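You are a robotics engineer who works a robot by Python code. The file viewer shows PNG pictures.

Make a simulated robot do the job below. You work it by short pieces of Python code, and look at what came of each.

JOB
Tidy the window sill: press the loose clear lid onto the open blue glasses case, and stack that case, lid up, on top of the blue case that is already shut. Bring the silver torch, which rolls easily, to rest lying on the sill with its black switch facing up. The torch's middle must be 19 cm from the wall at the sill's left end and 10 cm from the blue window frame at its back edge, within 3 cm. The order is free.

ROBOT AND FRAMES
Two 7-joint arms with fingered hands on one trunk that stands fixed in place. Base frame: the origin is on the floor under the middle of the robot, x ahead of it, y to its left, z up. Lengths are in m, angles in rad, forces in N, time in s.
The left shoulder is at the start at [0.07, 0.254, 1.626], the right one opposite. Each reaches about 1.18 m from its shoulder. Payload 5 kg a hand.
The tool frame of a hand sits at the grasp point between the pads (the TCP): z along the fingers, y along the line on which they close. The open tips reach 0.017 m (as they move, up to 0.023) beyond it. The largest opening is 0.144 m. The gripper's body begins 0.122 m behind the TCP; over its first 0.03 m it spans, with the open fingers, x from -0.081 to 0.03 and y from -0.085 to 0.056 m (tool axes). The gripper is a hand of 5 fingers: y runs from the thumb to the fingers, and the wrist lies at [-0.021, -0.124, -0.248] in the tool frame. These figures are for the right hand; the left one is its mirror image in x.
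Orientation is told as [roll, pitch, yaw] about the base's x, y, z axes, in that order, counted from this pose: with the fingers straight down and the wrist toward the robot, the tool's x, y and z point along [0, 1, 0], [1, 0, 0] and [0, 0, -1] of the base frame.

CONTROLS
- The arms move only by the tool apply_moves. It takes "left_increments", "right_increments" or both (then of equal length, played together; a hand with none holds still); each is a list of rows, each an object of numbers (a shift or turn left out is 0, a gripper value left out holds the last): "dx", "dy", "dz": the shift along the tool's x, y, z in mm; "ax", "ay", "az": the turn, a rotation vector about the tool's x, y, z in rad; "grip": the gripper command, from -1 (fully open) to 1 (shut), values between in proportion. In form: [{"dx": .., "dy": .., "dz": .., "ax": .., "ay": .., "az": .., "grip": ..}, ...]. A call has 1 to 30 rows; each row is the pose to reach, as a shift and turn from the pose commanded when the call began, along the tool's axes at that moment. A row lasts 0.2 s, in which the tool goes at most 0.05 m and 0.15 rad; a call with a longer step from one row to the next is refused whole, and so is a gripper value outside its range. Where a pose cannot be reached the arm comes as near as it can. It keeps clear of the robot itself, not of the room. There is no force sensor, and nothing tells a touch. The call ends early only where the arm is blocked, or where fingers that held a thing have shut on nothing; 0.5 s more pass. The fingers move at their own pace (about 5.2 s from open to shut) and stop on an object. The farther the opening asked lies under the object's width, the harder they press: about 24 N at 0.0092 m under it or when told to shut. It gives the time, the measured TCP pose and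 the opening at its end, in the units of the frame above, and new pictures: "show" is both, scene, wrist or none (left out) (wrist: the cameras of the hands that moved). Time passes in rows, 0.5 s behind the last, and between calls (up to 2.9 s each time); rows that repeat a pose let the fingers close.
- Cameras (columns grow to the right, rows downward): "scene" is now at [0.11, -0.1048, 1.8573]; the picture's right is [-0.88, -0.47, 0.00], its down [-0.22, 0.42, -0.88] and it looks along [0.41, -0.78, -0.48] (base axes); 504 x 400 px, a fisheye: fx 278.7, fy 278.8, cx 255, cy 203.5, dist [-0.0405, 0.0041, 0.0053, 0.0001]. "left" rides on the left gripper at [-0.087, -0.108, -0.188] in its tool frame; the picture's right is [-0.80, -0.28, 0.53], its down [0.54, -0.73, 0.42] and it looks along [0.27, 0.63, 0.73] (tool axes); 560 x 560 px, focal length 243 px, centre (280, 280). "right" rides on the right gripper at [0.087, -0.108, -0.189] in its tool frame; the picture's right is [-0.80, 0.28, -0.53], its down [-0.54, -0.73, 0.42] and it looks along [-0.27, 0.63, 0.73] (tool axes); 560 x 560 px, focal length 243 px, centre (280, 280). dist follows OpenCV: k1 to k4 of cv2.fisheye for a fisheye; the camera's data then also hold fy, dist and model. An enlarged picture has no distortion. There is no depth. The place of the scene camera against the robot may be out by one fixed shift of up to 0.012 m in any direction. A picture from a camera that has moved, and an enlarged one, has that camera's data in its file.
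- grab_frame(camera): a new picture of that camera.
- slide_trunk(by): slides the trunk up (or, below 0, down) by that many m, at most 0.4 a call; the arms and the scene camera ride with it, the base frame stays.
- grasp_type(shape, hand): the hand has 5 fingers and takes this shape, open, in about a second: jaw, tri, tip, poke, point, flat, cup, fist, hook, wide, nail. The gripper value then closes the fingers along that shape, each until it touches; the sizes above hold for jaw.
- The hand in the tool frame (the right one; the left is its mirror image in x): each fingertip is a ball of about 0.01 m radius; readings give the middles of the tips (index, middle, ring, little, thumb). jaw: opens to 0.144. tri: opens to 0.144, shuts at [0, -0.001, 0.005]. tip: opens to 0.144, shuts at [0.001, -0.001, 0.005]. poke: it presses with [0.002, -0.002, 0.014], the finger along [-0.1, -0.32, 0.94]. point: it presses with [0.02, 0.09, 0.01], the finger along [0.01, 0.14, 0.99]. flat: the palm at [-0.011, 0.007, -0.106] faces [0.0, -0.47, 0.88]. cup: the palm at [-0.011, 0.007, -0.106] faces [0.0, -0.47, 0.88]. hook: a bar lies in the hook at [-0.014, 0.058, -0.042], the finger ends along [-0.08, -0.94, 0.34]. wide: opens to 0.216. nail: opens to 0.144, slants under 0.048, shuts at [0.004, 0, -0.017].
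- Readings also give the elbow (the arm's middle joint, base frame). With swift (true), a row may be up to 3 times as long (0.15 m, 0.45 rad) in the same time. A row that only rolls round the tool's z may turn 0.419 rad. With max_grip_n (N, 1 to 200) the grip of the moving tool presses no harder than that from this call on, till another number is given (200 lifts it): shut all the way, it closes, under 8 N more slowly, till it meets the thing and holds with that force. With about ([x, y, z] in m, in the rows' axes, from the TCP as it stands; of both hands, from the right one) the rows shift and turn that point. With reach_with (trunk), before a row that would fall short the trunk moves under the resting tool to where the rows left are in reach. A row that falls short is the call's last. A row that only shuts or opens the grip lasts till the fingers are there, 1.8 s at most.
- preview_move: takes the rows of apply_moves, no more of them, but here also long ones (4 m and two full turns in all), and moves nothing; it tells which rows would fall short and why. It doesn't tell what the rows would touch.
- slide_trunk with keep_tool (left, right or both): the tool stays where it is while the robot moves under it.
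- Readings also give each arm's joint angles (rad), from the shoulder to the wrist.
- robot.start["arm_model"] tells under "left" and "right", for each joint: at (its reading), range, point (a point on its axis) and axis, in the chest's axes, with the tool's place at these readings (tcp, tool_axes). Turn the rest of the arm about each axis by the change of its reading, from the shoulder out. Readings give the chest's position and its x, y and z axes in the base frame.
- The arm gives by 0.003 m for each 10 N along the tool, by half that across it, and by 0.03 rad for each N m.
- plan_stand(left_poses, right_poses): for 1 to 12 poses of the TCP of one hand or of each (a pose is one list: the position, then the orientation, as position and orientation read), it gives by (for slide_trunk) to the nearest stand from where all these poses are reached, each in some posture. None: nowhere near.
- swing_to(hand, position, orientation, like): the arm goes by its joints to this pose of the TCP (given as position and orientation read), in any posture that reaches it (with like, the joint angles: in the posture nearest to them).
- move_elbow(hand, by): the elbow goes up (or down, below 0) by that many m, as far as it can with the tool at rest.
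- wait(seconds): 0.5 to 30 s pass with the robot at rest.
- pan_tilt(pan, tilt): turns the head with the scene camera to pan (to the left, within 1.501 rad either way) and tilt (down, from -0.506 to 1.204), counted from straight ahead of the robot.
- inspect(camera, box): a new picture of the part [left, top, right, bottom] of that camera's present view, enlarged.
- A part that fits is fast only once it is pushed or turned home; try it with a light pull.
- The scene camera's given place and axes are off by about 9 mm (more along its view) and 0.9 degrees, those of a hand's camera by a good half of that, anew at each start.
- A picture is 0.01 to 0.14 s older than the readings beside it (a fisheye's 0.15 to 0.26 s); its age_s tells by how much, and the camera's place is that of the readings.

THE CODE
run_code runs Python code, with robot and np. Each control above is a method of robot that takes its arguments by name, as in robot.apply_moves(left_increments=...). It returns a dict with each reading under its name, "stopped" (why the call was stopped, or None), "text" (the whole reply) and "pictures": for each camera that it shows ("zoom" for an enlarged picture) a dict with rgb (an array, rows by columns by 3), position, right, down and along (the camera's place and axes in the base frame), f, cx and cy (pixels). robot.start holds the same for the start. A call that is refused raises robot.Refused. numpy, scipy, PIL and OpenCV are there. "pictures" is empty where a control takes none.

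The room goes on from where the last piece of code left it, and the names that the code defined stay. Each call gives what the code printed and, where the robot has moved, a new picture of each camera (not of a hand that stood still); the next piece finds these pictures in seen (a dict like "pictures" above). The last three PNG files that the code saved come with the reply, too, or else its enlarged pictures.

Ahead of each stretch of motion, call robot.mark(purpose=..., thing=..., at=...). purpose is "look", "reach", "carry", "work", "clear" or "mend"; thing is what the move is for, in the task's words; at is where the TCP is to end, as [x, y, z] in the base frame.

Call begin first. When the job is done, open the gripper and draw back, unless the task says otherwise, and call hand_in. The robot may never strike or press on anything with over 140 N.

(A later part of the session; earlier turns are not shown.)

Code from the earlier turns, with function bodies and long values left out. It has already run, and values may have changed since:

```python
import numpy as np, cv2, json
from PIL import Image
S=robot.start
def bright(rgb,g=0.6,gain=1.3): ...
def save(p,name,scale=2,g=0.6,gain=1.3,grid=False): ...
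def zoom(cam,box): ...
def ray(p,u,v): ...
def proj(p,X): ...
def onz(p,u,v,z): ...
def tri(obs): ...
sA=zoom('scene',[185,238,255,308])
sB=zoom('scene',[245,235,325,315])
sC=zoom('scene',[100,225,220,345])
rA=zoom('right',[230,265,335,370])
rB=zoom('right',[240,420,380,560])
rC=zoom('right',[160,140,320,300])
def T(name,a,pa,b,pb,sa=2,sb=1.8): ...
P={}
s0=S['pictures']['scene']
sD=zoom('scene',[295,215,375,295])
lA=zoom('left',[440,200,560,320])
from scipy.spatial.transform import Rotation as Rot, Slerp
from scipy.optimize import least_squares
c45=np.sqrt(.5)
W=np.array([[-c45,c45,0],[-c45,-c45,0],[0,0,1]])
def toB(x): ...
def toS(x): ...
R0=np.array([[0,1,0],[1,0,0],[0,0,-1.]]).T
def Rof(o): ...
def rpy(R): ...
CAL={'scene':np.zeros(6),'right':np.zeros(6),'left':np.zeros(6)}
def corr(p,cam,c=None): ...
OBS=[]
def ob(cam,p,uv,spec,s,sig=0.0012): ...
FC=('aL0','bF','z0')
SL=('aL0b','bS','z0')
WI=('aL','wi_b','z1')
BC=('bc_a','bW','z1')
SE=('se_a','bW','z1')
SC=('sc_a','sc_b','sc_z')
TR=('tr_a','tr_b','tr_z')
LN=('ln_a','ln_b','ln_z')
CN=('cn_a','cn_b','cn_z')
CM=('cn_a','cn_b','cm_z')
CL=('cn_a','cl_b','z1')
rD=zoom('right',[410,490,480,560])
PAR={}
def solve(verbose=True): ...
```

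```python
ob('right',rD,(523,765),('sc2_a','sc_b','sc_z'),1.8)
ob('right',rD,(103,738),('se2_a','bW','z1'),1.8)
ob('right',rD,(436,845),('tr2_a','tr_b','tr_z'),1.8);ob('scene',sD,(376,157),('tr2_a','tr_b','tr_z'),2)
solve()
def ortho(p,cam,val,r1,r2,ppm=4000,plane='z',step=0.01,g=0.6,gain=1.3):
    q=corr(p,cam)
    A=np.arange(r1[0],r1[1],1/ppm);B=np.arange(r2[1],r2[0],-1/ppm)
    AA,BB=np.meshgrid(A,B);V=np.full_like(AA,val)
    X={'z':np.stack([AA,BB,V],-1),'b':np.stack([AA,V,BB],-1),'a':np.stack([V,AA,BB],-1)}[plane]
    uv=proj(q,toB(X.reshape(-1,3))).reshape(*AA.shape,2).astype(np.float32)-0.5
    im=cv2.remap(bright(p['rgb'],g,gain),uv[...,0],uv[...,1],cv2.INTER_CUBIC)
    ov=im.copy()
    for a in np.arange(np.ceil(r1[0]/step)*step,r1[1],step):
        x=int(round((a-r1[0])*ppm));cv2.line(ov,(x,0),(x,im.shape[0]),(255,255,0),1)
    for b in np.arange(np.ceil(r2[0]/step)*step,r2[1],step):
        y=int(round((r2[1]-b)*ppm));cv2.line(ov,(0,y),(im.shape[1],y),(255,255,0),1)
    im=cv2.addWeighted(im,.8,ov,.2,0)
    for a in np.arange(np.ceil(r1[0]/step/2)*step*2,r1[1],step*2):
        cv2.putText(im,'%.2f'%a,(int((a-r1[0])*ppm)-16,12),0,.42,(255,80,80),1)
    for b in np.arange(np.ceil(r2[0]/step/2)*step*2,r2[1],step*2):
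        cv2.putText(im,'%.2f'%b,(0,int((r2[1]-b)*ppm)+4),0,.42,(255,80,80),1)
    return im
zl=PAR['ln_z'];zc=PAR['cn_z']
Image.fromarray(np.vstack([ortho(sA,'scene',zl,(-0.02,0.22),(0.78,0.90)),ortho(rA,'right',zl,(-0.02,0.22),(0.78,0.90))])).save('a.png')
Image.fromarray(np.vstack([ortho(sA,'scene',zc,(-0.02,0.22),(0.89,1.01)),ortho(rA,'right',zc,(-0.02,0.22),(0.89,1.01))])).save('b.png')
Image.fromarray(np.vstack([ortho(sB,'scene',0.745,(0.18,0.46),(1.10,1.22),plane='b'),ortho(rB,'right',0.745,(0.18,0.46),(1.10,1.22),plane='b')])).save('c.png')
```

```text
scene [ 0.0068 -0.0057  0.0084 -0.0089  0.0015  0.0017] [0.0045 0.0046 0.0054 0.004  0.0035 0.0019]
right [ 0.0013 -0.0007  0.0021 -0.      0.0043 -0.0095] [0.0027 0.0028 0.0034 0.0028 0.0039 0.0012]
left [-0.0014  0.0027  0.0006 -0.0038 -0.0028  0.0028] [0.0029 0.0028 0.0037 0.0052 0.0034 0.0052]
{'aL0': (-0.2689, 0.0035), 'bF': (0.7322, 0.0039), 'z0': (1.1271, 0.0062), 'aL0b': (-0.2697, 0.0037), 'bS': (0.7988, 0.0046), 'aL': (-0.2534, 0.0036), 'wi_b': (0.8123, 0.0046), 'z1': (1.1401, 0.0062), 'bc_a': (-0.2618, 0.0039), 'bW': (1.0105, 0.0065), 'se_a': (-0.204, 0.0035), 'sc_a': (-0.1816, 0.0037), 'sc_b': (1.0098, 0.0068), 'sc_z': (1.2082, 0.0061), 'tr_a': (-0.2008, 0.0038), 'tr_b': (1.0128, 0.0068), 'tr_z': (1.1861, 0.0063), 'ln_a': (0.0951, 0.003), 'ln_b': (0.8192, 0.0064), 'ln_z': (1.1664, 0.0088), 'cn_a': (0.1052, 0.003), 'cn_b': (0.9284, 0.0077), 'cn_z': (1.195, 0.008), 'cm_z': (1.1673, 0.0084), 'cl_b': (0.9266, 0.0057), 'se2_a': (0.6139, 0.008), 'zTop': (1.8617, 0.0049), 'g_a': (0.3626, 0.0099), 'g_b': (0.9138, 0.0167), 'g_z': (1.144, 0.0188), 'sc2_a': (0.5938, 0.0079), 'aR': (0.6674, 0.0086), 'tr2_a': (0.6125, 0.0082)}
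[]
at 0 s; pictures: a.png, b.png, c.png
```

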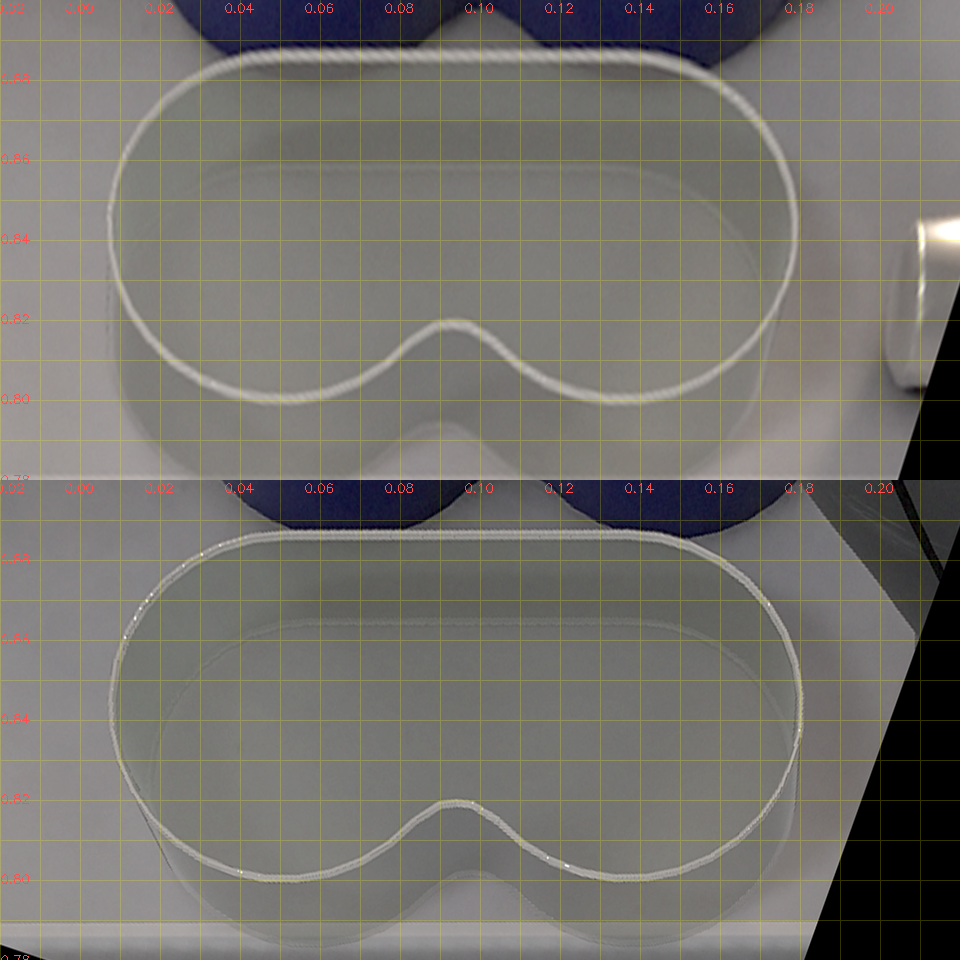

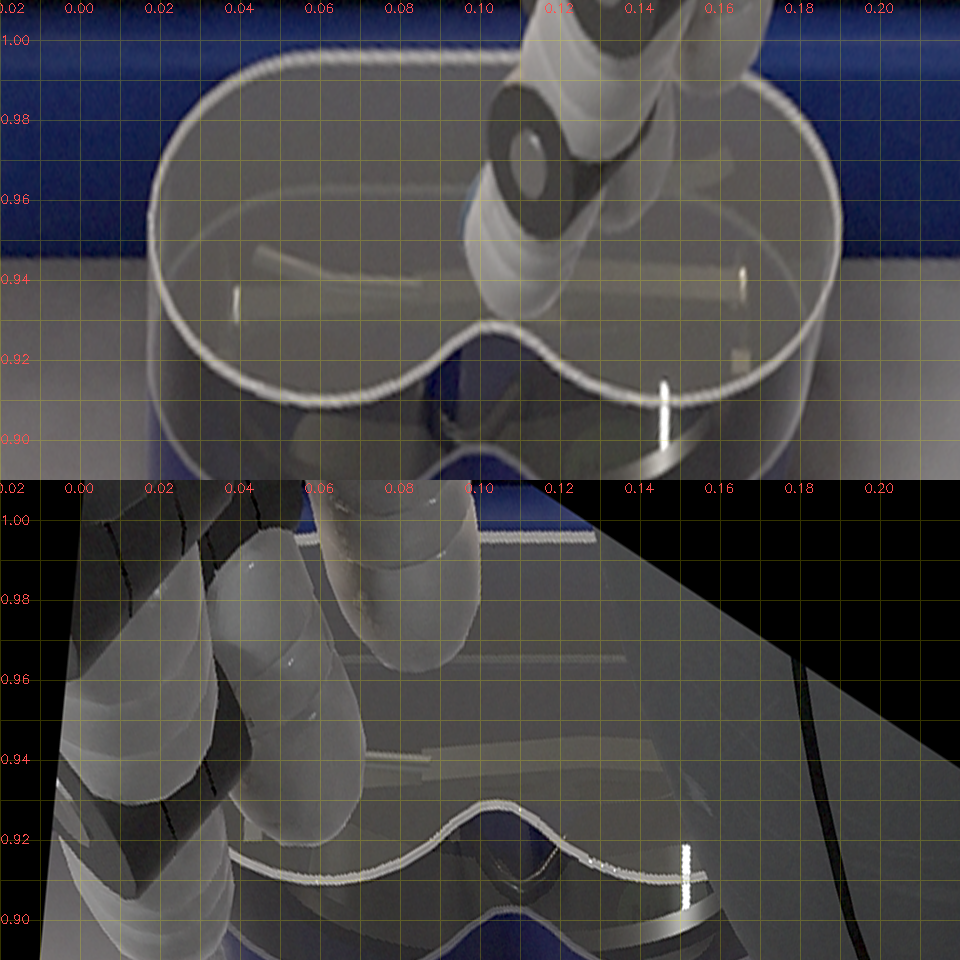

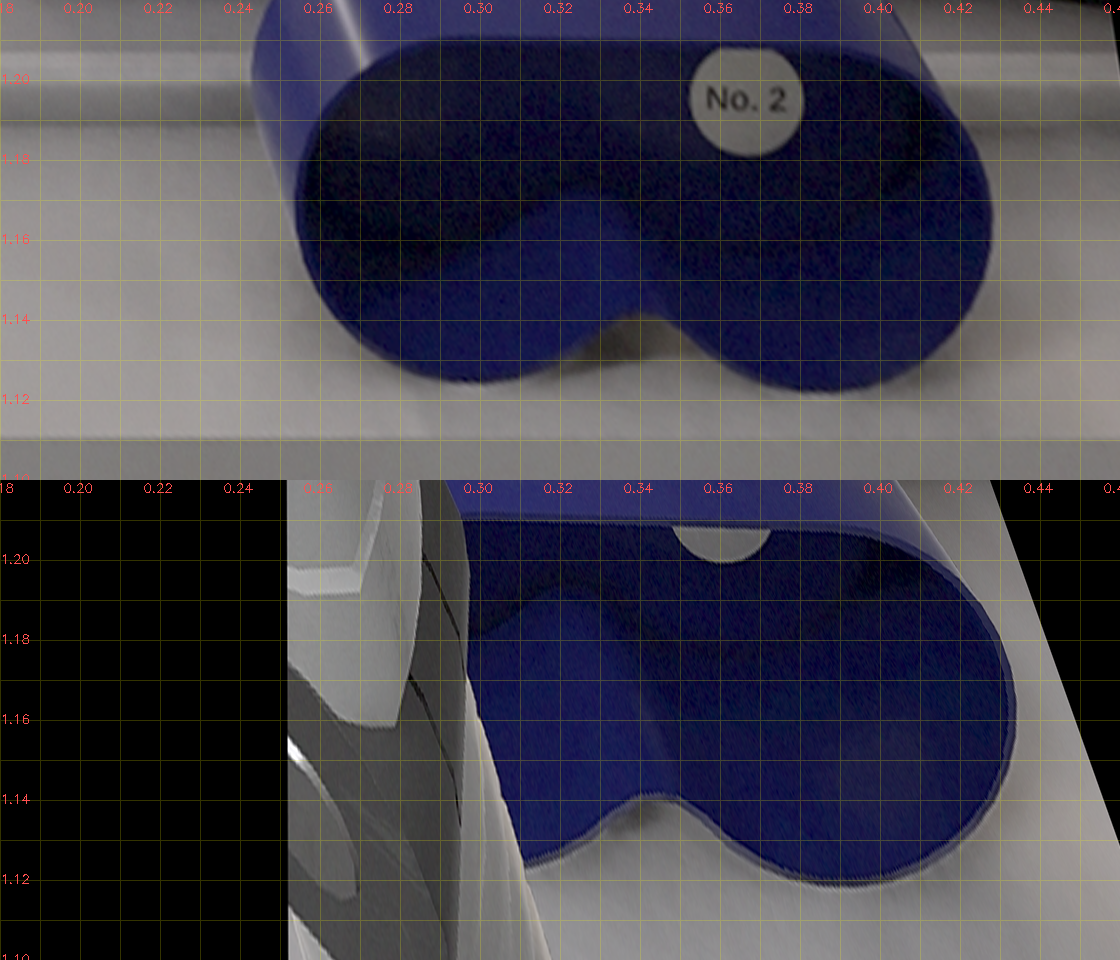

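```python
AM=S['arm_model']['right']
def fk(q,chest=np.array(S['chest position']),axes=np.array(S['chest axes'])):
    R=np.eye(3);t=np.zeros(3);pts=[]
    for i in range(7):
        p=np.array(AM['point'][i]);ax=np.array(AM['axis'][i]);ax/=np.linalg.norm(ax)
        pts.append(R@p+t)
        Ri=Rot.from_rotvec(ax*(q[i]-AM['at'][i])).as_matrix()
        t=t+R@(p-Ri@p);R=R@Ri
    C=axes.T
    return chest+C@(R@np.array(AM['tcp'])+t),C@R@np.array(AM['tool_axes']).T,chest+np.array(pts)@C.T
# orientation in sill terms: RD = fingers down, y into the window
RD=W@np.array([[-1,0,0],[0,1,0],[0,0,-1.]]).T
def RS(tilt=0,yaw=0,roll=0):
    # tilt about sill-a (fingers swing toward the window), roll about b, then yaw about z; degrees
    return Rot.from_rotvec([0,0,np.radians(yaw)]).as_matrix()@Rot.from_rotvec(W[:,1]*np.radians(roll)).as_matrix()@Rot.from_rotvec(W[:,0]*np.radians(tilt)).as_matrix()@RD
print(W.T@RS(90))
CMD={'p':np.array(S['right_position']),'R':Rof([0,0,0]),'g':-1.0}
def gr(op): return float(np.clip(1-op/0.072,-1,1))
from scipy.interpolate import CubicSpline, PchipInterpolator
def path(wps,v=0.03,w=0.10,nmin=2,ease=True):
    # wps: list of (pos in sill frame, R base)
    Ps=np.array([CMD['p']]+[toB(p) for p,_ in wps]);Rs=[CMD['R']]+[R for _,R in wps]
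    rv=np.array([Rot.from_matrix(CMD['R'].T@R).as_rotvec() for R in Rs])
    d=[max(np.linalg.norm(Ps[i+1]-Ps[i])/v,Rot.from_matrix(Rs[i].T@Rs[i+1]).magnitude()/w,1e-3) for i in range(len(wps))]
    t=np.r_[0,np.cumsum(d)]
    fp=PchipInterpolator(t,toS(Ps));fr=PchipInterpolator(t,rv)
    tt=np.linspace(0,t[-1],600);pp=fp(tt);rr=Rot.from_rotvec(fr(tt))
    ds=np.maximum(np.linalg.norm(np.diff(pp,axis=0),axis=1)/v,(rr[:-1].inv()*rr[1:]).magnitude()/w)+1e-9
    s=np.r_[0,np.cumsum(ds)]
    n=max(nmin,int(np.ceil(s[-1]+(2 if ease else 0))))
    k=np.arange(n)+.5;sp=np.minimum(1,np.minimum(k,n-k)/2.) if ease else np.ones(n)
    u=np.interp(np.cumsum(sp)/sp.sum()*s[-1],s,tt)
    return [(toB(fp(x)),CMD['R']@Rot.from_rotvec(fr(x)).as_matrix()) for x in u]
def rows_of(poses,g=None):
    rows=[]
    for i,(p,R) in enumerate(poses):
        d=CMD['R'].T@(p-CMD['p'])*1000;a=Rot.from_matrix(CMD['R'].T@R).as_rotvec()
        r=dict(zip(['dx','dy','dz','ax','ay','az'],map(float,np.r_[d,a])))
        if g is not None: r['grip']=float(g[i] if hasattr(g,'__len__') else g)
        rows.append(r)
    return rows
LAST={}
def report(r):
    LAST.clear();LAST.update(r)
    p=np.array(r['right_position']);R=Rof(r['right_orientation'])
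    print('t',r['time'],'stopped',r['stopped'],'| TCP(sill)',toS(p),'err mm',(toS(p-CMD['p'])*1000).round(1),'rot err deg(sill)',np.degrees(toS(Rot.from_matrix(R@CMD['R'].T).as_rotvec())).round(2),'open',r['right_opening'])
    print(' q',r['right_joint angles'],'elbow(sill)',toS(r['right_elbow']),'chest',r['chest position'])
    print(' tips',r['right_fingertips'])
def run(poses,g=None,**kw):
    assert len(poses)<=30,len(poses)
    r=robot.apply_moves(right_increments=rows_of(poses,g),**kw)
    CMD['p'],CMD['R']=poses[-1]
    if g is not None: CMD['g']=g[-1] if hasattr(g,'__len__') else g
    report(r)
    if r['stopped']: print(r['text'])
    return r
def prev(poses):
    print(len(poses),robot.preview_move(right_increments=rows_of(poses))['text'])
pl=path([((0.27,0.66,1.30),RS(50,20)),((0.343,0.68,1.215),RS(90)),((0.343,0.765,1.213),RS(90))])
prev(pl)
def ik(p,R,q0,wq=0.02):
    lo,hi=np.array(AM['range']).T
    def f(q):
        pp,RR,_=fk(q);return np.r_[(pp-p)*10,Rot.from_matrix(RR@R.T).as_rotvec()*3,(q-q0)*wq]
    so=least_squares(f,np.clip(q0,lo+1e-3,hi-1e-3),bounds=(lo,hi));return so.x,np.linalg.norm(so.fun[:6])
q=np.array(AM['at'])
for p,R in pl:
    q,e=ik(p,R,q);print(q.round(2),round(e,3),toS(fk(q)[2][3]).round(2),toS(fk(q)[2][5]).round(2))
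```

```text
[[-1.  0. -0.]
 [-0.  0.  1.]
 [ 0.  1. -0.]]
23 right hand would fall short: row 14, 15, 16, 17, 18, 19, 20, 21, 22, 23 (row 14: joint 2, 3 at its end (1 is at the shoulder); short by 0.014 m and 0.105 rad; another posture of the arm reaches the last pose; with reach_with the robot looks for a place from which the rows are in reach)
right fingertips at the last pose, as now bent (base frame): [[0.306, -0.779, 1.295], [0.289, -0.798, 1.296], [0.269, -0.81, 1.297], [0.235, -0.807, 1.294], [0.298, -0.784, 1.131]]
[ 0.32  2.49 -1.07  2.4   1.11  0.02  0.86] 0.0 [0.42 0.38 1.97] [0.25 0.6  1.63]
[ 0.55  2.43 -1.2   2.43  1.03 -0.09  0.85] 0.0 [0.48 0.35 1.91] [0.27 0.58 1.62]
[ 0.83  2.4  -1.39  2.46  0.89 -0.18  0.87] 0.0 [0.54 0.31 1.85] [0.29 0.56 1.6 ]
[ 1.06  2.43 -1.58  2.48  0.76 -0.23  0.88] 0.0 [0.57 0.26 1.79] [0.31 0.54 1.57]
[ 1.26  2.48 -1.74  2.5   0.65 -0.25  0.87] 0.0 [0.59 0.22 1.73] [0.33 0.51 1.55]
[ 1.43  2.56 -1.88  2.5   0.55 -0.25  0.85] 0.0 [0.59 0.17 1.67] [0.34 0.49 1.52]
[ 1.36  2.57 -1.97  2.49 -0.44 -0.22  1.78] 0.004 [0.59 0.17 1.69] [0.35 0.47 1.49]
[ 1.34  2.57 -2.08  2.48 -1.03 -0.34  2.3 ] 0.001 [0.59 0.17 1.7 ] [0.36 0.45 1.46]
[ 1.36  2.57 -2.18  2.45 -1.27 -0.47  2.48] 0.0 [0.59 0.16 1.68] [0.37 0.44 1.43]
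[ 1.4   2.57 -2.29  2.41 -1.43 -0.59  2.56] 0.0 [0.59 0.16 1.67] [0.38 0.42 1.4 ]
[ 1.46  2.57 -2.39  2.37 -1.54 -0.7   2.62] 0.0 [0.59 0.16 1.64] [0.38 0.41 1.37]
[ 1.53  2.57 -2.48  2.31 -1.63 -0.82  2.64] 0.0 [0.59 0.15 1.61] [0.38 0.41 1.33]
[ 1.6   2.57 -2.56  2.26 -1.7  -0.92  2.65] 0.0 [0.59 0.15 1.59] [0.38 0.4  1.3 ]
[ 1.62  2.57 -2.57  2.21 -1.73 -0.96  2.68] 0.213 [0.59 0.15 1.58] [0.39 0.41 1.28]
[ 1.65  2.57 -2.57  2.17 -1.76 -1.    2.7 ] 0.43 [0.59 0.15 1.57] [0.4  0.42 1.27]
[ 1.68  2.57 -2.57  2.12 -1.78 -1.04  2.72] 0.644 [0.59 0.15 1.55] [0.41 0.43 1.26]
[ 1.72  2.57 -2.57  2.08 -1.81 -1.07  2.74] 0.855 [0.59 0.16 1.54] [0.42 0.44 1.25]
[ 1.76  2.57 -2.57  2.02 -1.84 -1.11  2.76] 1.059 [0.58 0.16 1.52] [0.43 0.45 1.24]
[ 1.82  2.57 -2.57  1.95 -1.88 -1.14  2.78] 1.248 [0.58 0.16 1.5 ] [0.44 0.47 1.22]
[ 1.9   2.57 -2.57  1.9  -1.91 -1.11  2.79] 1.156 [0.57 0.17 1.47] [0.44 0.49 1.21]
[ 1.98  2.57 -2.57  1.85 -1.93 -1.08  2.81] 1.052 [0.56 0.18 1.45] [0.44 0.51 1.2 ]
[ 2.04  2.57 -2.57  1.81 -1.95 -1.06  2.82] 0.976 [0.55 0.19 1.43] [0.44 0.53 1.19]
[ 2.06  2.57 -2.57  1.79 -1.96 -1.05  2.83] 0.951 [0.55 0.19 1.42] [0.43 0.54 1.19]
at 0 s; pictures: scene
```

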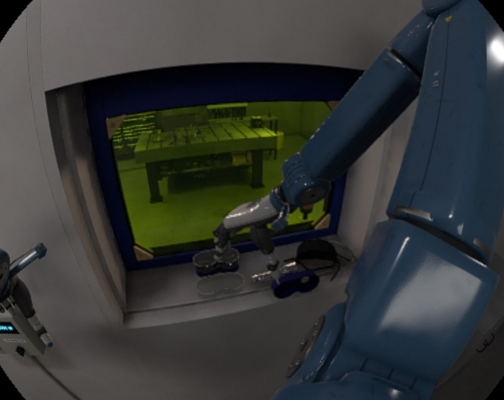

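```python
lo,hi=np.array(AM['range']).T
rng=np.random.default_rng(0)
def sols(p,R,n=60,dz=0):
    out=[]
    for _ in range(n):
        q,e=ik(toB(p)-[0,0,dz],R,rng.uniform(lo,hi),wq=0.001)
        if e<1e-3:
            m=np.minimum(q-lo,hi-q).min();out.append((m,q))
    out.sort(key=lambda x:-x[0]);return out
K={'pre':((0.343,0.68,1.215),RS(90)),'pinch':((0.343,0.765,1.213),RS(90)),'lay':((-0.10,0.90,1.16),RS(0)),'lid':((0.094,0.853,1.16),RS(0)),'stack':((0.104,0.96,1.23),RS(20)),'torch':((0.28,0.85,1.16),RS(0)),'torch-30':((0.28,0.85,1.16),RS(-30))}
for k,(p,R) in K.items():
    print(k)
    for m,q in sols(p,R,40)[:20:3]:
        print('  ',round(m,2),q.round(2),'elbow',toS(fk(q)[2][3]).round(2))
```

```text
pre
   0.27 [-0.88  0.18  0.54  1.79  0.81  1.14 -0.25] elbow [0.44 0.07 1.31]
   0.19 [-0.49 -0.21  1.05  1.79  0.01  0.89  0.4 ] elbow [0.23 0.04 1.21]
   0.15 [ 0.66 -0.    2.41  1.79  1.75 -1.77 -1.77] elbow [-0.04  0.43  1.24]
   0.13 [ 0.28 -0.27  1.95  1.79 -1.01  1.31  1.19] elbow [-0.02  0.25  1.18]
   0.1 [-1.05  0.57  0.22  1.79  1.21  1.53 -0.5 ] elbow [0.54 0.19 1.4 ]
   0.0 [-1.07  1.03 -0.17  1.79  1.56  2.01 -0.59] elbow [0.55 0.37 1.48]
   0.0 [ 0.77  0.14  2.57  1.79  1.62 -1.97 -1.75] elbow [-0.02  0.5   1.28]
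pinch
   0.43 [-0.53  0.03  0.86  1.68  0.33  0.86  0.12] elbow [0.31 0.1  1.21]
   0.28 [ 0.44 -0.12  2.01  1.68 -1.21  1.38  1.19] elbow [-0.02  0.35  1.2 ]
   0.26 [ 0.38 -0.14  1.93  1.68  2.   -1.31 -1.98] elbow [-0.01  0.32  1.19]
   0.23 [ 0.3  -0.17  1.84  1.68  2.09 -1.23 -2.02] elbow [0.01 0.29 1.18]
   0.21 [-0.02 -0.2   1.47  1.68  2.48 -0.97 -2.27] elbow [0.09 0.19 1.16]
   0.0 [-0.92  1.18 -0.28  1.68  1.75  2.01 -0.5 ] elbow [0.52 0.44 1.48]
   0.0 [-0.68  0.19  0.67  1.68 -2.46 -0.98  3.  ] elbow [0.39 0.12 1.25]
lay
   0.7 [ 0.65  1.16 -0.89  1.77  0.57 -1.31  1.42] elbow [0.32 0.63 1.47]
   0.6 [ 0.39  1.02 -0.49  1.77  0.46 -1.41  1.25] elbow [0.32 0.6  1.4 ]
   0.48 [ 0.25  0.72 -0.1   1.77  0.24 -1.53  0.93] elbow [0.26 0.53 1.29]
   0.45 [ 0.25  0.53  0.07  1.77  0.09 -1.56  0.72] elbow [0.2  0.49 1.24]
   0.24 [ 0.49  1.09 -0.66  1.77 -2.63  1.36 -1.81] elbow [0.32 0.61 1.43]
   0.12 [ 0.67 -0.28  0.91  1.77 -0.58 -1.3  -0.24] elbow [-0.16  0.37  1.28]
   0.04 [ 1.56 -0.37  2.04  1.77 -0.83 -0.67 -1.07] elbow [-0.28  0.45  1.6 ]
lid
   0.51 [ 1.24  1.63 -1.77  2.    0.6  -0.98  1.61] elbow [0.46 0.56 1.62]
   0.51 [ 0.04  1.67 -0.64  2.    0.6  -0.92  1.71] elbow [0.44 0.58 1.65]
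   0.44 [ 0.23  0.07  0.82  2.   -0.08 -1.57 -0.09] elbow [0.08 0.36 1.18]
   0.32 [ 0.87  1.63 -1.42  2.   -2.54  0.97 -1.51] elbow [0.45 0.57 1.62]
   0.32 [ 0.37  1.64 -0.94  2.   -2.54  0.95 -1.47] elbow [0.45 0.57 1.64]
   0.31 [ 1.67 -0.06  2.18  2.    2.55  0.89  1.47] elbow [-0.2   0.56  1.65]
   0.2 [ 1.41 -0.2   1.93  2.   -0.59 -1.06 -1.36] elbow [-0.24  0.51  1.54]
stack
   0.57 [ 1.49  1.64 -1.96  1.94  0.24 -0.98  1.75] elbow [0.46 0.56 1.61]
   0.57 [ 0.43  1.64 -0.96  1.94  0.24 -0.96  1.84] elbow [0.45 0.57 1.64]
   0.57 [-0.09  1.71 -0.51  1.94  0.23 -0.94  1.94] elbow [0.44 0.58 1.67]
   0.57 [-0.56  1.26  0.32  1.94  0.24 -1.05  1.4 ] elbow [0.48 0.52 1.5 ]
   0.42 [ 0.41  0.02  0.94  1.94 -0.08 -1.22 -0.3 ] elbow [0.01 0.4  1.2 ]
   0.21 [ 1.23 -0.19  1.72  1.94 -0.24 -1.06 -1.3 ] elbow [-0.22  0.5   1.47]
   0.0 [ 2.15  1.69 -2.57  1.94  0.24 -1.    1.66] elbow [0.47 0.55 1.58]
torch
   0.58 [ 1.1   1.91 -1.77  1.94  0.62 -0.63  1.47] elbow [0.53 0.47 1.67]
   0.58 [ 0.49  1.91 -1.35  1.94  0.47 -0.52  1.81] elbow [0.49 0.51 1.74]
   0.58 [-0.55  0.67  0.81  1.94  0.6  -1.26  0.47] elbow [0.46 0.34 1.31]
   0.56 [-0.08  2.   -0.99  1.94  0.15 -0.44  2.33] elbow [0.42 0.56 1.79]
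   0.43 [-0.72  0.8   0.79  1.94  0.65 -1.15  0.63] elbow [0.51 0.35 1.38]
   0.35 [1.84 0.43 2.22 1.94 2.43 0.93 1.06] elbow [0.   0.67 1.72]
   0.28 [-0.5   0.64  0.82  1.94 -2.56  1.29 -2.72] elbow [0.45 0.33 1.3 ]
torch-30
   0.83 [ 0.94  1.73 -1.48  1.57  1.6  -0.94  0.64] elbow [0.48 0.54 1.65]
   0.83 [ 0.78  1.74 -1.36  1.57  1.62 -0.91  0.64] elbow [0.48 0.54 1.66]
   0.71 [-0.09  1.86 -0.74  1.57  1.89 -0.68  0.58] elbow [0.43 0.58 1.73]
   0.5 [ 0.74  1.74 -1.32  1.57 -1.51  0.9  -2.5 ] elbow [0.48 0.54 1.67]
   0.48 [ 0.22  1.79 -0.93  1.57 -1.39  0.79 -2.52] elbow [0.45 0.56 1.7 ]
   0.47 [-0.48  1.05  0.62  1.57  1.06 -1.53  0.49] elbow [0.48 0.47 1.42]
   0.41 [ 1.08  0.24  1.59  1.57 -0.99 -1.6  -1.  ] elbow [-0.05  0.61  1.41]
at 0 s; pictures: none, as the robot has not moved
```

```python
pre=(0.335,0.63,1.25);Rpre=RS(72)
qg,e=ik(toB(pre),Rpre,np.array([-0.65,0.15,0.8,1.9,0.3,0.6,0.2]),wq=0.005);print(qg,e)
q0=np.array(AM['at'])
for s in np.linspace(0,1,13):
    p,R,pts=fk(q0+(qg-q0)*s)
    print(round(s,2),toS(p).round(3),'finger',toS(p+R@[-0.03,0.1,0]).round(3),'elbow',toS(pts[3]).round(2),'wrist',toS(pts[5]).round(2))
print(rpy(Rpre))
```

```text
[-0.8516 -0.2356  0.8732  2.1499  0.3472  0.4909  0.1647] 5.823704324503874e-06
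0.0 [0.145 0.674 1.392] finger [0.096 0.766 1.393] elbow [0.39 0.38 1.99] wrist [0.25 0.6  1.64]
0.08 [0.037 0.647 1.345] finger [-0.035  0.723  1.349] elbow [0.41 0.47 1.92] wrist [0.19 0.62 1.58]
0.17 [-0.063  0.607  1.323] finger [-0.147  0.666  1.339] elbow [0.42 0.54 1.83] wrist [0.13 0.62 1.52]
0.25 [-0.147  0.568  1.327] finger [-0.233  0.616  1.362] elbow [0.43 0.57 1.73] wrist [0.08 0.62 1.48]
0.33 [-0.21   0.544  1.353] finger [-0.288  0.588  1.408] elbow [0.44 0.58 1.63] wrist [0.04 0.61 1.45]
0.42 [-0.247  0.545  1.391] finger [-0.308  0.59   1.462] elbow [0.44 0.56 1.52] wrist [0.02 0.6  1.42]
0.5 [-0.254  0.572  1.425] finger [-0.293  0.622  1.508] elbow [0.45 0.51 1.43] wrist [0.02 0.59 1.4 ]
0.58 [-0.226  0.62   1.445] finger [-0.242  0.673  1.533] elbow [0.45 0.44 1.35] wrist [0.04 0.59 1.37]
0.67 [-0.164  0.675  1.44 ] finger [-0.157  0.728  1.53 ] elbow [0.44 0.35 1.29] wrist [0.08 0.59 1.34]
0.75 [-0.069  0.719  1.41 ] finger [-0.045  0.767  1.5  ] elbow [0.42 0.24 1.26] wrist [0.14 0.57 1.3 ]
0.83 [0.053 0.735 1.359] finger [0.088 0.775 1.449] elbow [0.4  0.14 1.25] wrist [0.21 0.52 1.26]
0.92 [0.192 0.708 1.3  ] finger [0.228 0.741 1.393] elbow [0.36 0.03 1.27] wrist [0.28 0.46 1.23]
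1.0 [0.335 0.63  1.25 ] finger [0.365 0.661 1.345] elbow [ 0.31 -0.06  1.3 ] wrist [0.36 0.36 1.21]
[-0.     -1.2566 -0.7854]
at 0 s; pictures: none, as the robot has not moved
```

```python
sT=zoom('scene',[248,248,302,302]);save(sT,'a.png',g=0.8,gain=1.1)
Image.fromarray(np.vstack([ortho(sB,'scene',1.158,(0.18,0.48),(0.78,0.94),ppm=3500),ortho(zoom('right',[250,350,400,500]),'right',1.158,(0.18,0.48),(0.78,0.94),ppm=3500)])).save('b.png')
```

```text
at 0 s; pictures: a.png, b.png
```

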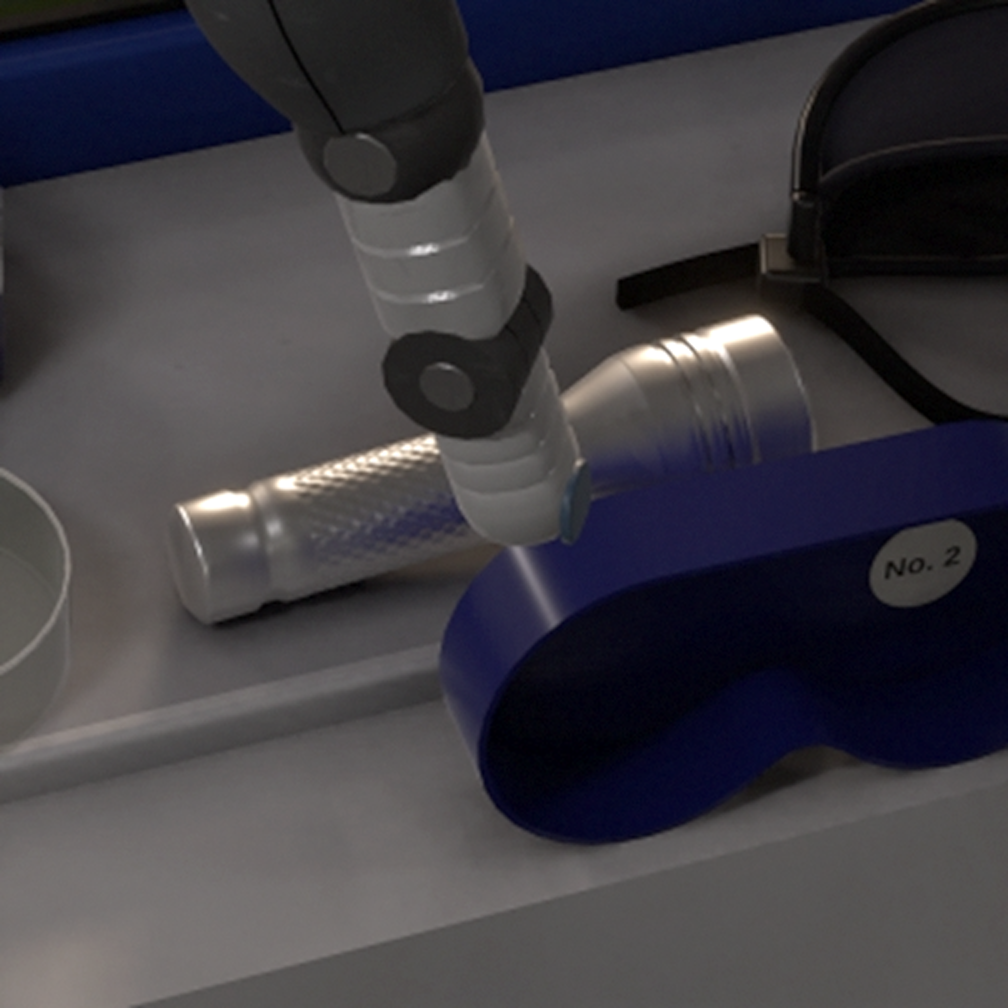

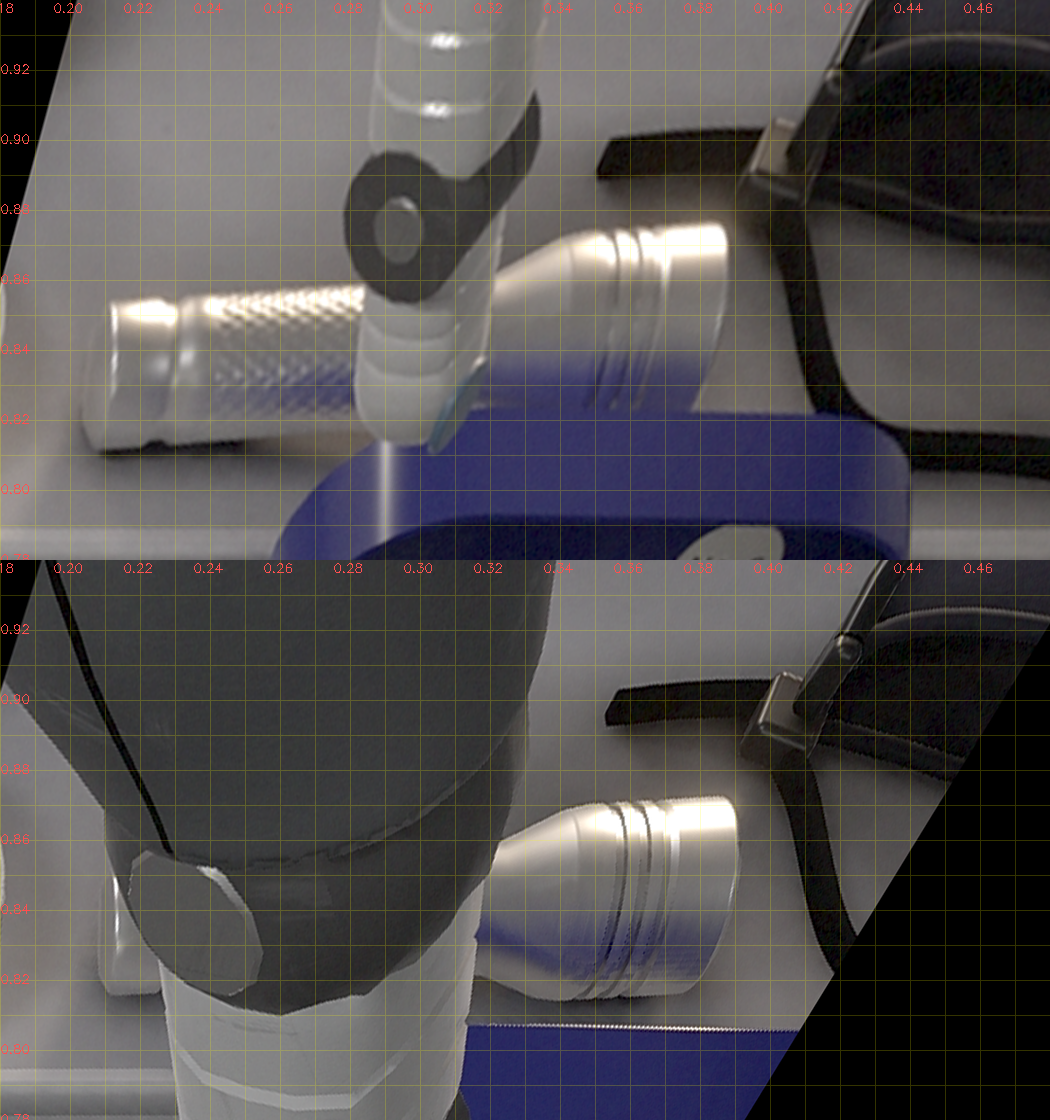

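```python
robot.mark(purpose='look',thing='silver torch',at=list(map(float,CMD['p'])))
r=robot.pan_tilt(pan=-0.6,tilt=0.7)
s1=r['pictures']['scene'];print({a:b for a,b in s1.items() if a!='rgb'})
def zat(cam,X,half,p=None):
    p=p or robot.grab_frame(camera=cam)['pictures'][cam]
    u,v=proj(corr(p,cam),toB(X))[0];H,Wd=p['rgb'].shape[:2]
    u=np.clip(u,half,Wd-half);v=np.clip(v,half,H-half)
    return zoom(cam,[int(u-half),int(v-half),int(u-half)+2*half,int(v-half)+2*half])
sT1=zat('scene',(0.31,0.82,1.16),38);save(sT1,'a.png',g=0.7,gain=1.1)
sC1=zat('scene',(-0.13,0.87,1.16),60);save(sC1,'b.png')
```

```text
{'position': array([ 0.1427, -0.0637,  1.8349]), 'right': array([-0.5662, -0.8243,  0.    ]), 'down': array([-0.5338,  0.3667, -0.7619]), 'along': array([ 0.628 , -0.4314, -0.6477]), 'f': 278.7, 'cx': 255.0, 'cy': 203.5, 'fy': 278.8, 'dist': array([-0.0405,  0.0041,  0.0053,  0.0001]), 'model': 'fisheye', 'age_s': 0.204}
at 1 s; pictures: scene, a.png, b.png
```

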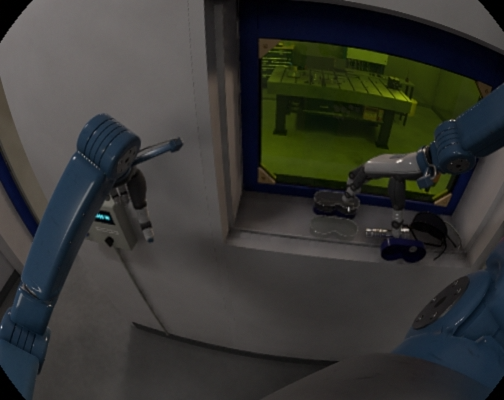

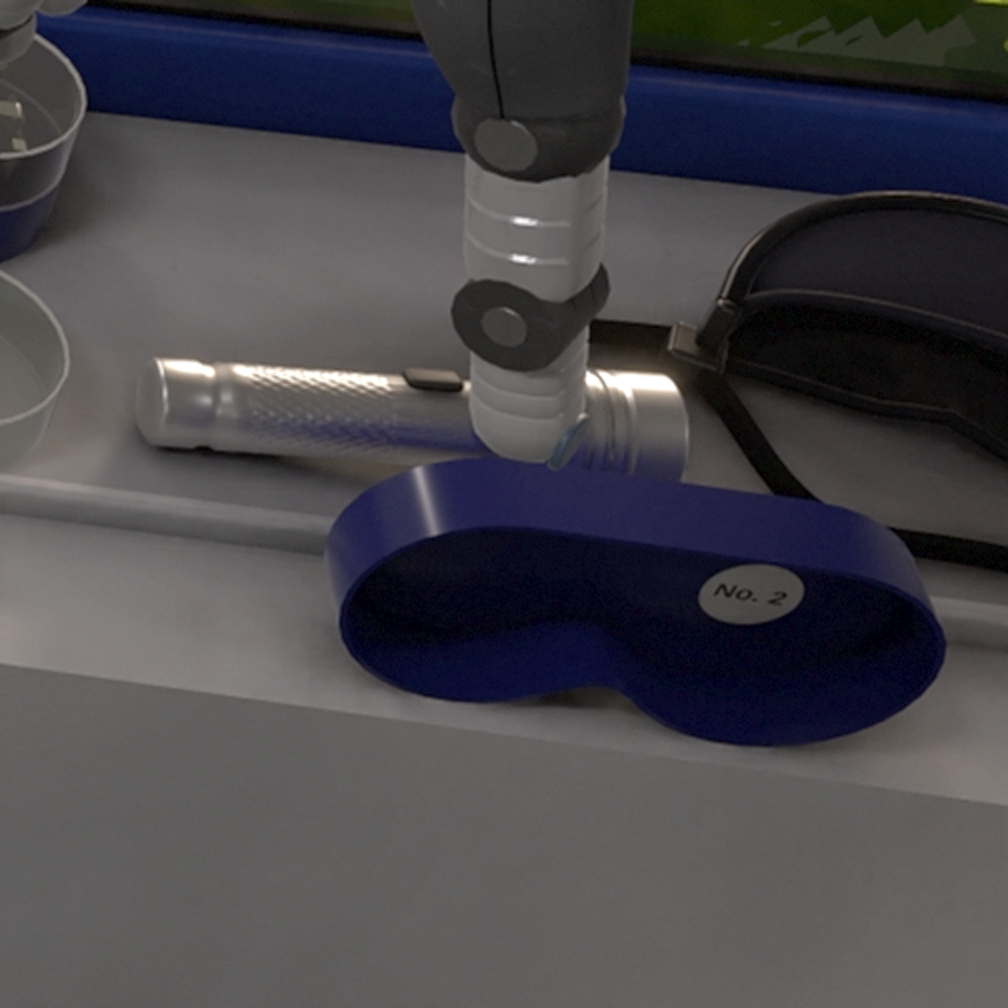

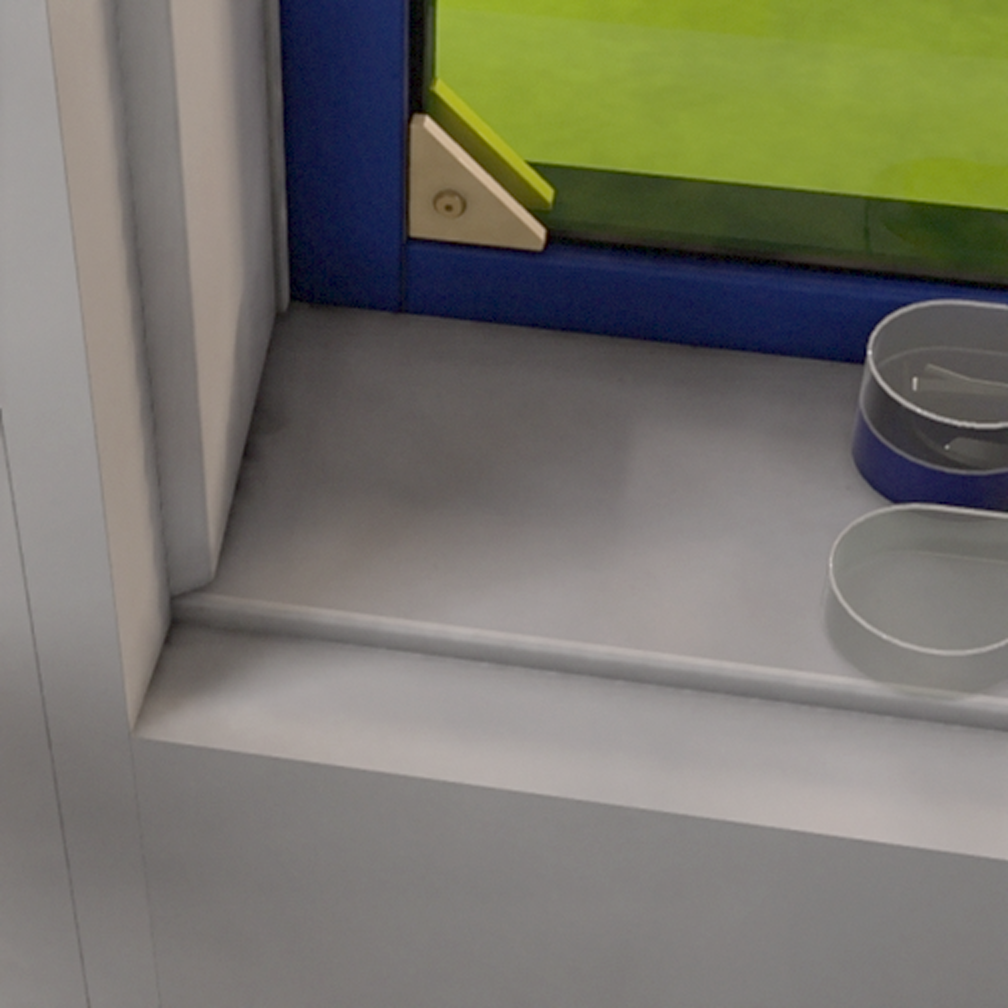

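```python
for sp,a in [(FC,(133,736)),(SL,(172,624)),(WI,(213,583)),(BC,(289,304)),(SE,(402,313)),(SC,(448,204)),(TR,(409,237)),(('f20','bF','z0'),(1008,860))]:
    ob('scene',sC1,a,sp,2)
ob('scene',sT1,(0,665),('f21','bF','z0'),2);ob('scene',sT1,(1008,804),('f22','bF','z0'),2)
solve()
q0=np.array(AM['at']);p0=fk(q0)[0]
def dev(qa,qb):
    pa=fk(qa)[0];pb=fk(qb)[0];d=pb-pa;o=[]
    for s in np.linspace(0,1,15):
        p=fk(qa+(qb-qa)*s)[0];t=np.clip((p-pa)@d/(d@d),0,1);o.append(np.linalg.norm(p-pa-t*d))
    return max(o)
for pre,Rp in [((0.335,0.66,1.23),RS(90)),((0.33,0.66,1.26),RS(72)),((0.30,0.68,1.28),RS(60)),((0.28,0.72,1.30),RS(60,10))]:
    ss=[(dev(q0,q),m,q) for m,q in sols(pre,Rp,80)];ss.sort(key=lambda x:x[0]);print(pre)
    for d,m,q in ss[:12:2]: print('  ',round(d,3),round(m,2),q.round(2),toS(fk(q)[2][3]).round(2))
```

```text
scene [ 0.0056 -0.0067  0.0192 -0.0067  0.0013  0.0022] [0.0038 0.0034 0.0021 0.0029 0.0033 0.0013]
right [ 0.0032 -0.0025  0.0026  0.0016  0.0075 -0.0105] [0.0027 0.0026 0.0032 0.0026 0.0039 0.0011]
left [ 0.003   0.0013 -0.0051 -0.0001 -0.0001  0.0019] [0.0028 0.0026 0.0038 0.0048 0.0032 0.0051]
{'aL0': (-0.2613, 0.0026), 'bF': (0.7317, 0.0039), 'z0': (1.1389, 0.0049), 'aL0b': (-0.2614, 0.0027), 'bS': (0.7966, 0.0045), 'aL': (-0.2457, 0.0027), 'wi_b': (0.8101, 0.0045), 'z1': (1.1519, 0.0049), 'bc_a': (-0.2545, 0.0029), 'bW': (1.0048, 0.0058), 'se_a': (-0.1981, 0.0026), 'sc_a': (-0.1764, 0.0026), 'sc_b': (1.0045, 0.0059), 'sc_z': (1.2185, 0.0048), 'tr_a': (-0.1952, 0.0027), 'tr_b': (1.0073, 0.0059), 'tr_z': (1.1967, 0.0049), 'ln_a': (0.0953, 0.0022), 'ln_b': (0.8169, 0.0064), 'ln_z': (1.1775, 0.0081), 'cn_a': (0.1051, 0.0021), 'cn_b': (0.9242, 0.0076), 'cn_z': (1.2055, 0.0074), 'cm_z': (1.1785, 0.0077), 'cl_b': (0.9224, 0.0053), 'se2_a':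 (0.6035, 0.0045), 'zTop': (1.8585, 0.0038), 'g_a': (0.3564, 0.009), 'g_b': (0.9084, 0.0165), 'g_z': (1.1573, 0.0181), 'sc2_a': (0.5842, 0.0046), 'aR': (0.656, 0.0049), 'tr2_a': (0.6025, 0.0047)}
[]
(0.335, 0.66, 1.23)
   0.265 0.0 [-1.12  1.01 -0.13  1.86  1.51  2.01 -0.63] [0.56 0.36 1.48]
   0.265 0.0 [-1.12  1.01 -0.13  1.86 -1.63 -2.01  2.51] [0.56 0.36 1.48]
   0.322 0.04 [-1.11  0.64  0.17  1.86 -1.88 -1.62  2.58] [0.56 0.21 1.43]
   0.354 0.18 [-0.98  0.25  0.45  1.86  0.93  1.23 -0.35] [0.47 0.07 1.35]
   0.375 0.0 [-0.68 -0.14  0.86  1.86 -2.83 -0.91 -3.  ] [0.3  0.01 1.25]
   0.379 0.0 [-0.66 -0.16  0.87  1.86 -2.86 -0.9  -2.98] [0.29 0.01 1.24]
(0.33, 0.66, 1.26)
   0.368 0.0 [-1.15  0.21  0.55  2.16 -1.93 -0.85  2.59] [0.5  0.03 1.41]
   0.368 0.0 [-1.15  0.21  0.55  2.16 -1.93 -0.85  2.59] [0.5  0.03 1.41]
   0.384 0.0 [-1.15  0.21  0.55  2.16  1.21  0.85 -0.55] [0.5  0.03 1.41]
   0.39 0.0 [-0.8  -0.19  0.89  2.16 -2.78 -0.42 -3.  ] [ 0.31 -0.04  1.29]
   0.391 0.06 [-1.09  0.12  0.61  2.16  1.11  0.75 -0.49] [0.47 0.   1.39]
   0.4 0.17 [-0.99 -0.02  0.71  2.16  0.9   0.59 -0.32] [ 0.41 -0.03  1.35]
(0.3, 0.68, 1.28)
   0.069 0.0 [ 0.52  1.78 -2.06  2.34  2.12  2.01 -0.52] [0.49 0.52 1.68]
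   0.135 0.0 [ 0.52  1.78 -2.06  2.34 -1.02 -2.01  2.63] [0.49 0.52 1.68]
   0.39 0.0 [-1.15  0.2   0.65  2.34 -1.47 -0.59  2.18] [0.5  0.02 1.42]
   0.403 0.0 [-1.15  0.2   0.65  2.34  1.67  0.59 -0.96] [0.5  0.02 1.42]
   0.412 0.12 [-1.03  0.05  0.73  2.34  1.63  0.39 -1.  ] [ 0.44 -0.01  1.36]
   0.425 0.18 [-0.8  -0.16  0.91  2.34 -1.6  -0.05  2.12] [ 0.32 -0.03  1.29]
(0.28, 0.72, 1.3)
   0.03 0.23 [ 0.9   1.97 -2.25  2.29  1.94  1.62 -0.52] [0.54 0.45 1.71]
   0.058 0.06 [ 1.55  2.37 -2.5   2.29  1.76  1.07 -0.68] [0.6  0.24 1.6 ]
   0.063 0.19 [ 0.37  1.87 -1.86  2.29  2.04  1.82 -0.43] [0.49 0.52 1.72]
   0.093 0.0 [ 1.74  2.57 -2.49  2.29  1.7   0.82 -0.73] [0.59 0.16 1.53]
   0.117 0.0 [-0.32  1.87 -1.31  2.29 -0.99 -2.01  2.82] [0.42 0.58 1.72]
   0.132 0.07 [ 1.49  2.31 -2.5   2.29 -1.36 -1.16  2.48] [0.6  0.27 1.62]
at 1 s; pictures: none, as the robot has not moved
```

```python
pre=np.array((0.335,0.62,1.245));Rpre=RS(85)
def cost(x):
    qv,qe=x[:7],x[7:]
    qs=[q0+(qv-q0)*s for s in np.linspace(0,1,7)]+[qv+(qe-qv)*s for s in np.linspace(0,1,7)[1:]]
    F=[fk(q) for q in qs];r=[]
    for i in range(len(F)-1):
        r+=list((F[i+1][0]-F[i][0])*10)+list(Rot.from_matrix(F[i+1][1]@F[i][1].T).as_rotvec()*2)+list((qs[i+1]-qs[i])*0.4)
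    r+=list((F[-1][0]-toB(pre))*200)+list(Rot.from_matrix(F[-1][1]@Rpre.T).as_rotvec()*60)+[(qe[1]-0.15)*1.5]
    return np.array(r)
best=[]
for qv in ([ -0.3,1.57,-0.8,2.2,1.8,1.6,-0.3],[-0.6,1.2,0.1,2.0,1,0.2,0.5],[-0.8,1.3,0.2,2.1,0.5,-0.6,1.2]):
    so=least_squares(cost,np.r_[qv,[-0.9,0.1,0.55,1.9,0.8,1.0,-0.25]],bounds=(np.r_[lo,lo]+0.1,np.r_[hi,hi]-0.1),max_nfev=60)
    print(round(so.cost,3),so.x.round(2));best.append((so.cost,so.x))
x=min(best,key=lambda t:t[0])[1];qv,qe=x[:7],x[7:]
for qa,qb in((q0,qv),(qv,qe)):
    print('dev',dev(qa,qb))
    for s in np.linspace(0,1,7):
        p,R,pts=fk(qa+(qb-qa)*s)
        print(round(s,2),toS(p).round(3),'z',toS(R[:,2]).round(2),'y',toS(R[:,1]).round(2),'elbow',toS(pts[3]).round(2),'wrist',toS(pts[5]).round(2))
```

```text
3.311 [-1.05  1.98 -0.6   1.7   1.44  1.81  0.09 -1.05  0.11  0.51  1.99  0.87
  1.09 -0.32]
3.311 [-1.05  1.98 -0.6   1.7   1.44  1.81  0.09 -1.05  0.11  0.51  1.99  0.87
  1.09 -0.32]
3.311 [-1.05  1.98 -0.6   1.7   1.44  1.81  0.09 -1.05  0.11  0.51  1.99  0.87
  1.09 -0.32]
dev 0.10256483780025673
0.0 [0.145 0.674 1.392] z [-0.  0. -1.] y [-0.71  0.71  0.  ] elbow [0.39 0.38 1.99] wrist [0.25 0.6  1.64]
0.17 [0.093 0.693 1.361] z [-0.14 -0.04 -0.99] y [-0.83  0.55  0.1 ] elbow [0.35 0.46 1.97] wrist [0.24 0.65 1.59]
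0.33 [0.053 0.707 1.329] z [-0.3  -0.07 -0.95] y [-0.87  0.43  0.25] elbow [0.32 0.53 1.93] wrist [0.24 0.69 1.53]
0.5 [0.031 0.72  1.299] z [-0.47 -0.07 -0.88] y [-0.84  0.35  0.42] elbow [0.31 0.59 1.87] wrist [0.26 0.71 1.46]
0.67 [0.034 0.732 1.273] z [-0.63 -0.02 -0.78] y [-0.75  0.29  0.6 ] elbow [0.3  0.63 1.81] wrist [0.29 0.72 1.39]
0.83 [0.065 0.744 1.252] z [-0.76  0.08 -0.65] y [-0.61  0.25  0.75] elbow [0.31 0.65 1.74] wrist [0.33 0.71 1.32]
1.0 [0.127 0.75  1.242] z [-0.83  0.23 -0.5 ] y [-0.47  0.17  0.86] elbow [0.33 0.65 1.68] wrist [0.4  0.69 1.26]
dev 0.07649987209429733
0.0 [0.127 0.75  1.242] z [-0.83  0.23 -0.5 ] y [-0.47  0.17  0.86] elbow [0.33 0.65 1.68] wrist [0.4  0.69 1.26]
0.17 [0.124 0.706 1.205] z [-0.85  0.36 -0.38] y [-0.3   0.26  0.92] elbow [0.43 0.59 1.61] wrist [0.38 0.6  1.18]
0.33 [0.121 0.683 1.196] z [-0.82  0.51 -0.26] y [-0.13  0.29  0.95] elbow [0.51 0.5  1.54] wrist [0.35 0.54 1.14]
0.5 [0.135 0.676 1.206] z [-0.71  0.68 -0.16] y [0.01 0.24 0.97] elbow [0.55 0.38 1.48] wrist [0.33 0.49 1.12]
0.67 [0.177 0.673 1.223] z [-0.54  0.84 -0.1 ] y [0.08 0.17 0.98] elbow [0.55 0.26 1.43] wrist [0.32 0.46 1.12]
0.83 [0.246 0.66  1.237] z [-0.29  0.95 -0.07] y [0.07 0.1  0.99] elbow [0.52 0.13 1.39] wrist [0.33 0.42 1.13]
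1.0 [0.335 0.62  1.245] z [-0.    1.   -0.09] y [0.   0.09 1.  ] elbow [0.45 0.01 1.37] wrist [0.36 0.36 1.14]
at 1 s; pictures: none, as the robot has not moved
```

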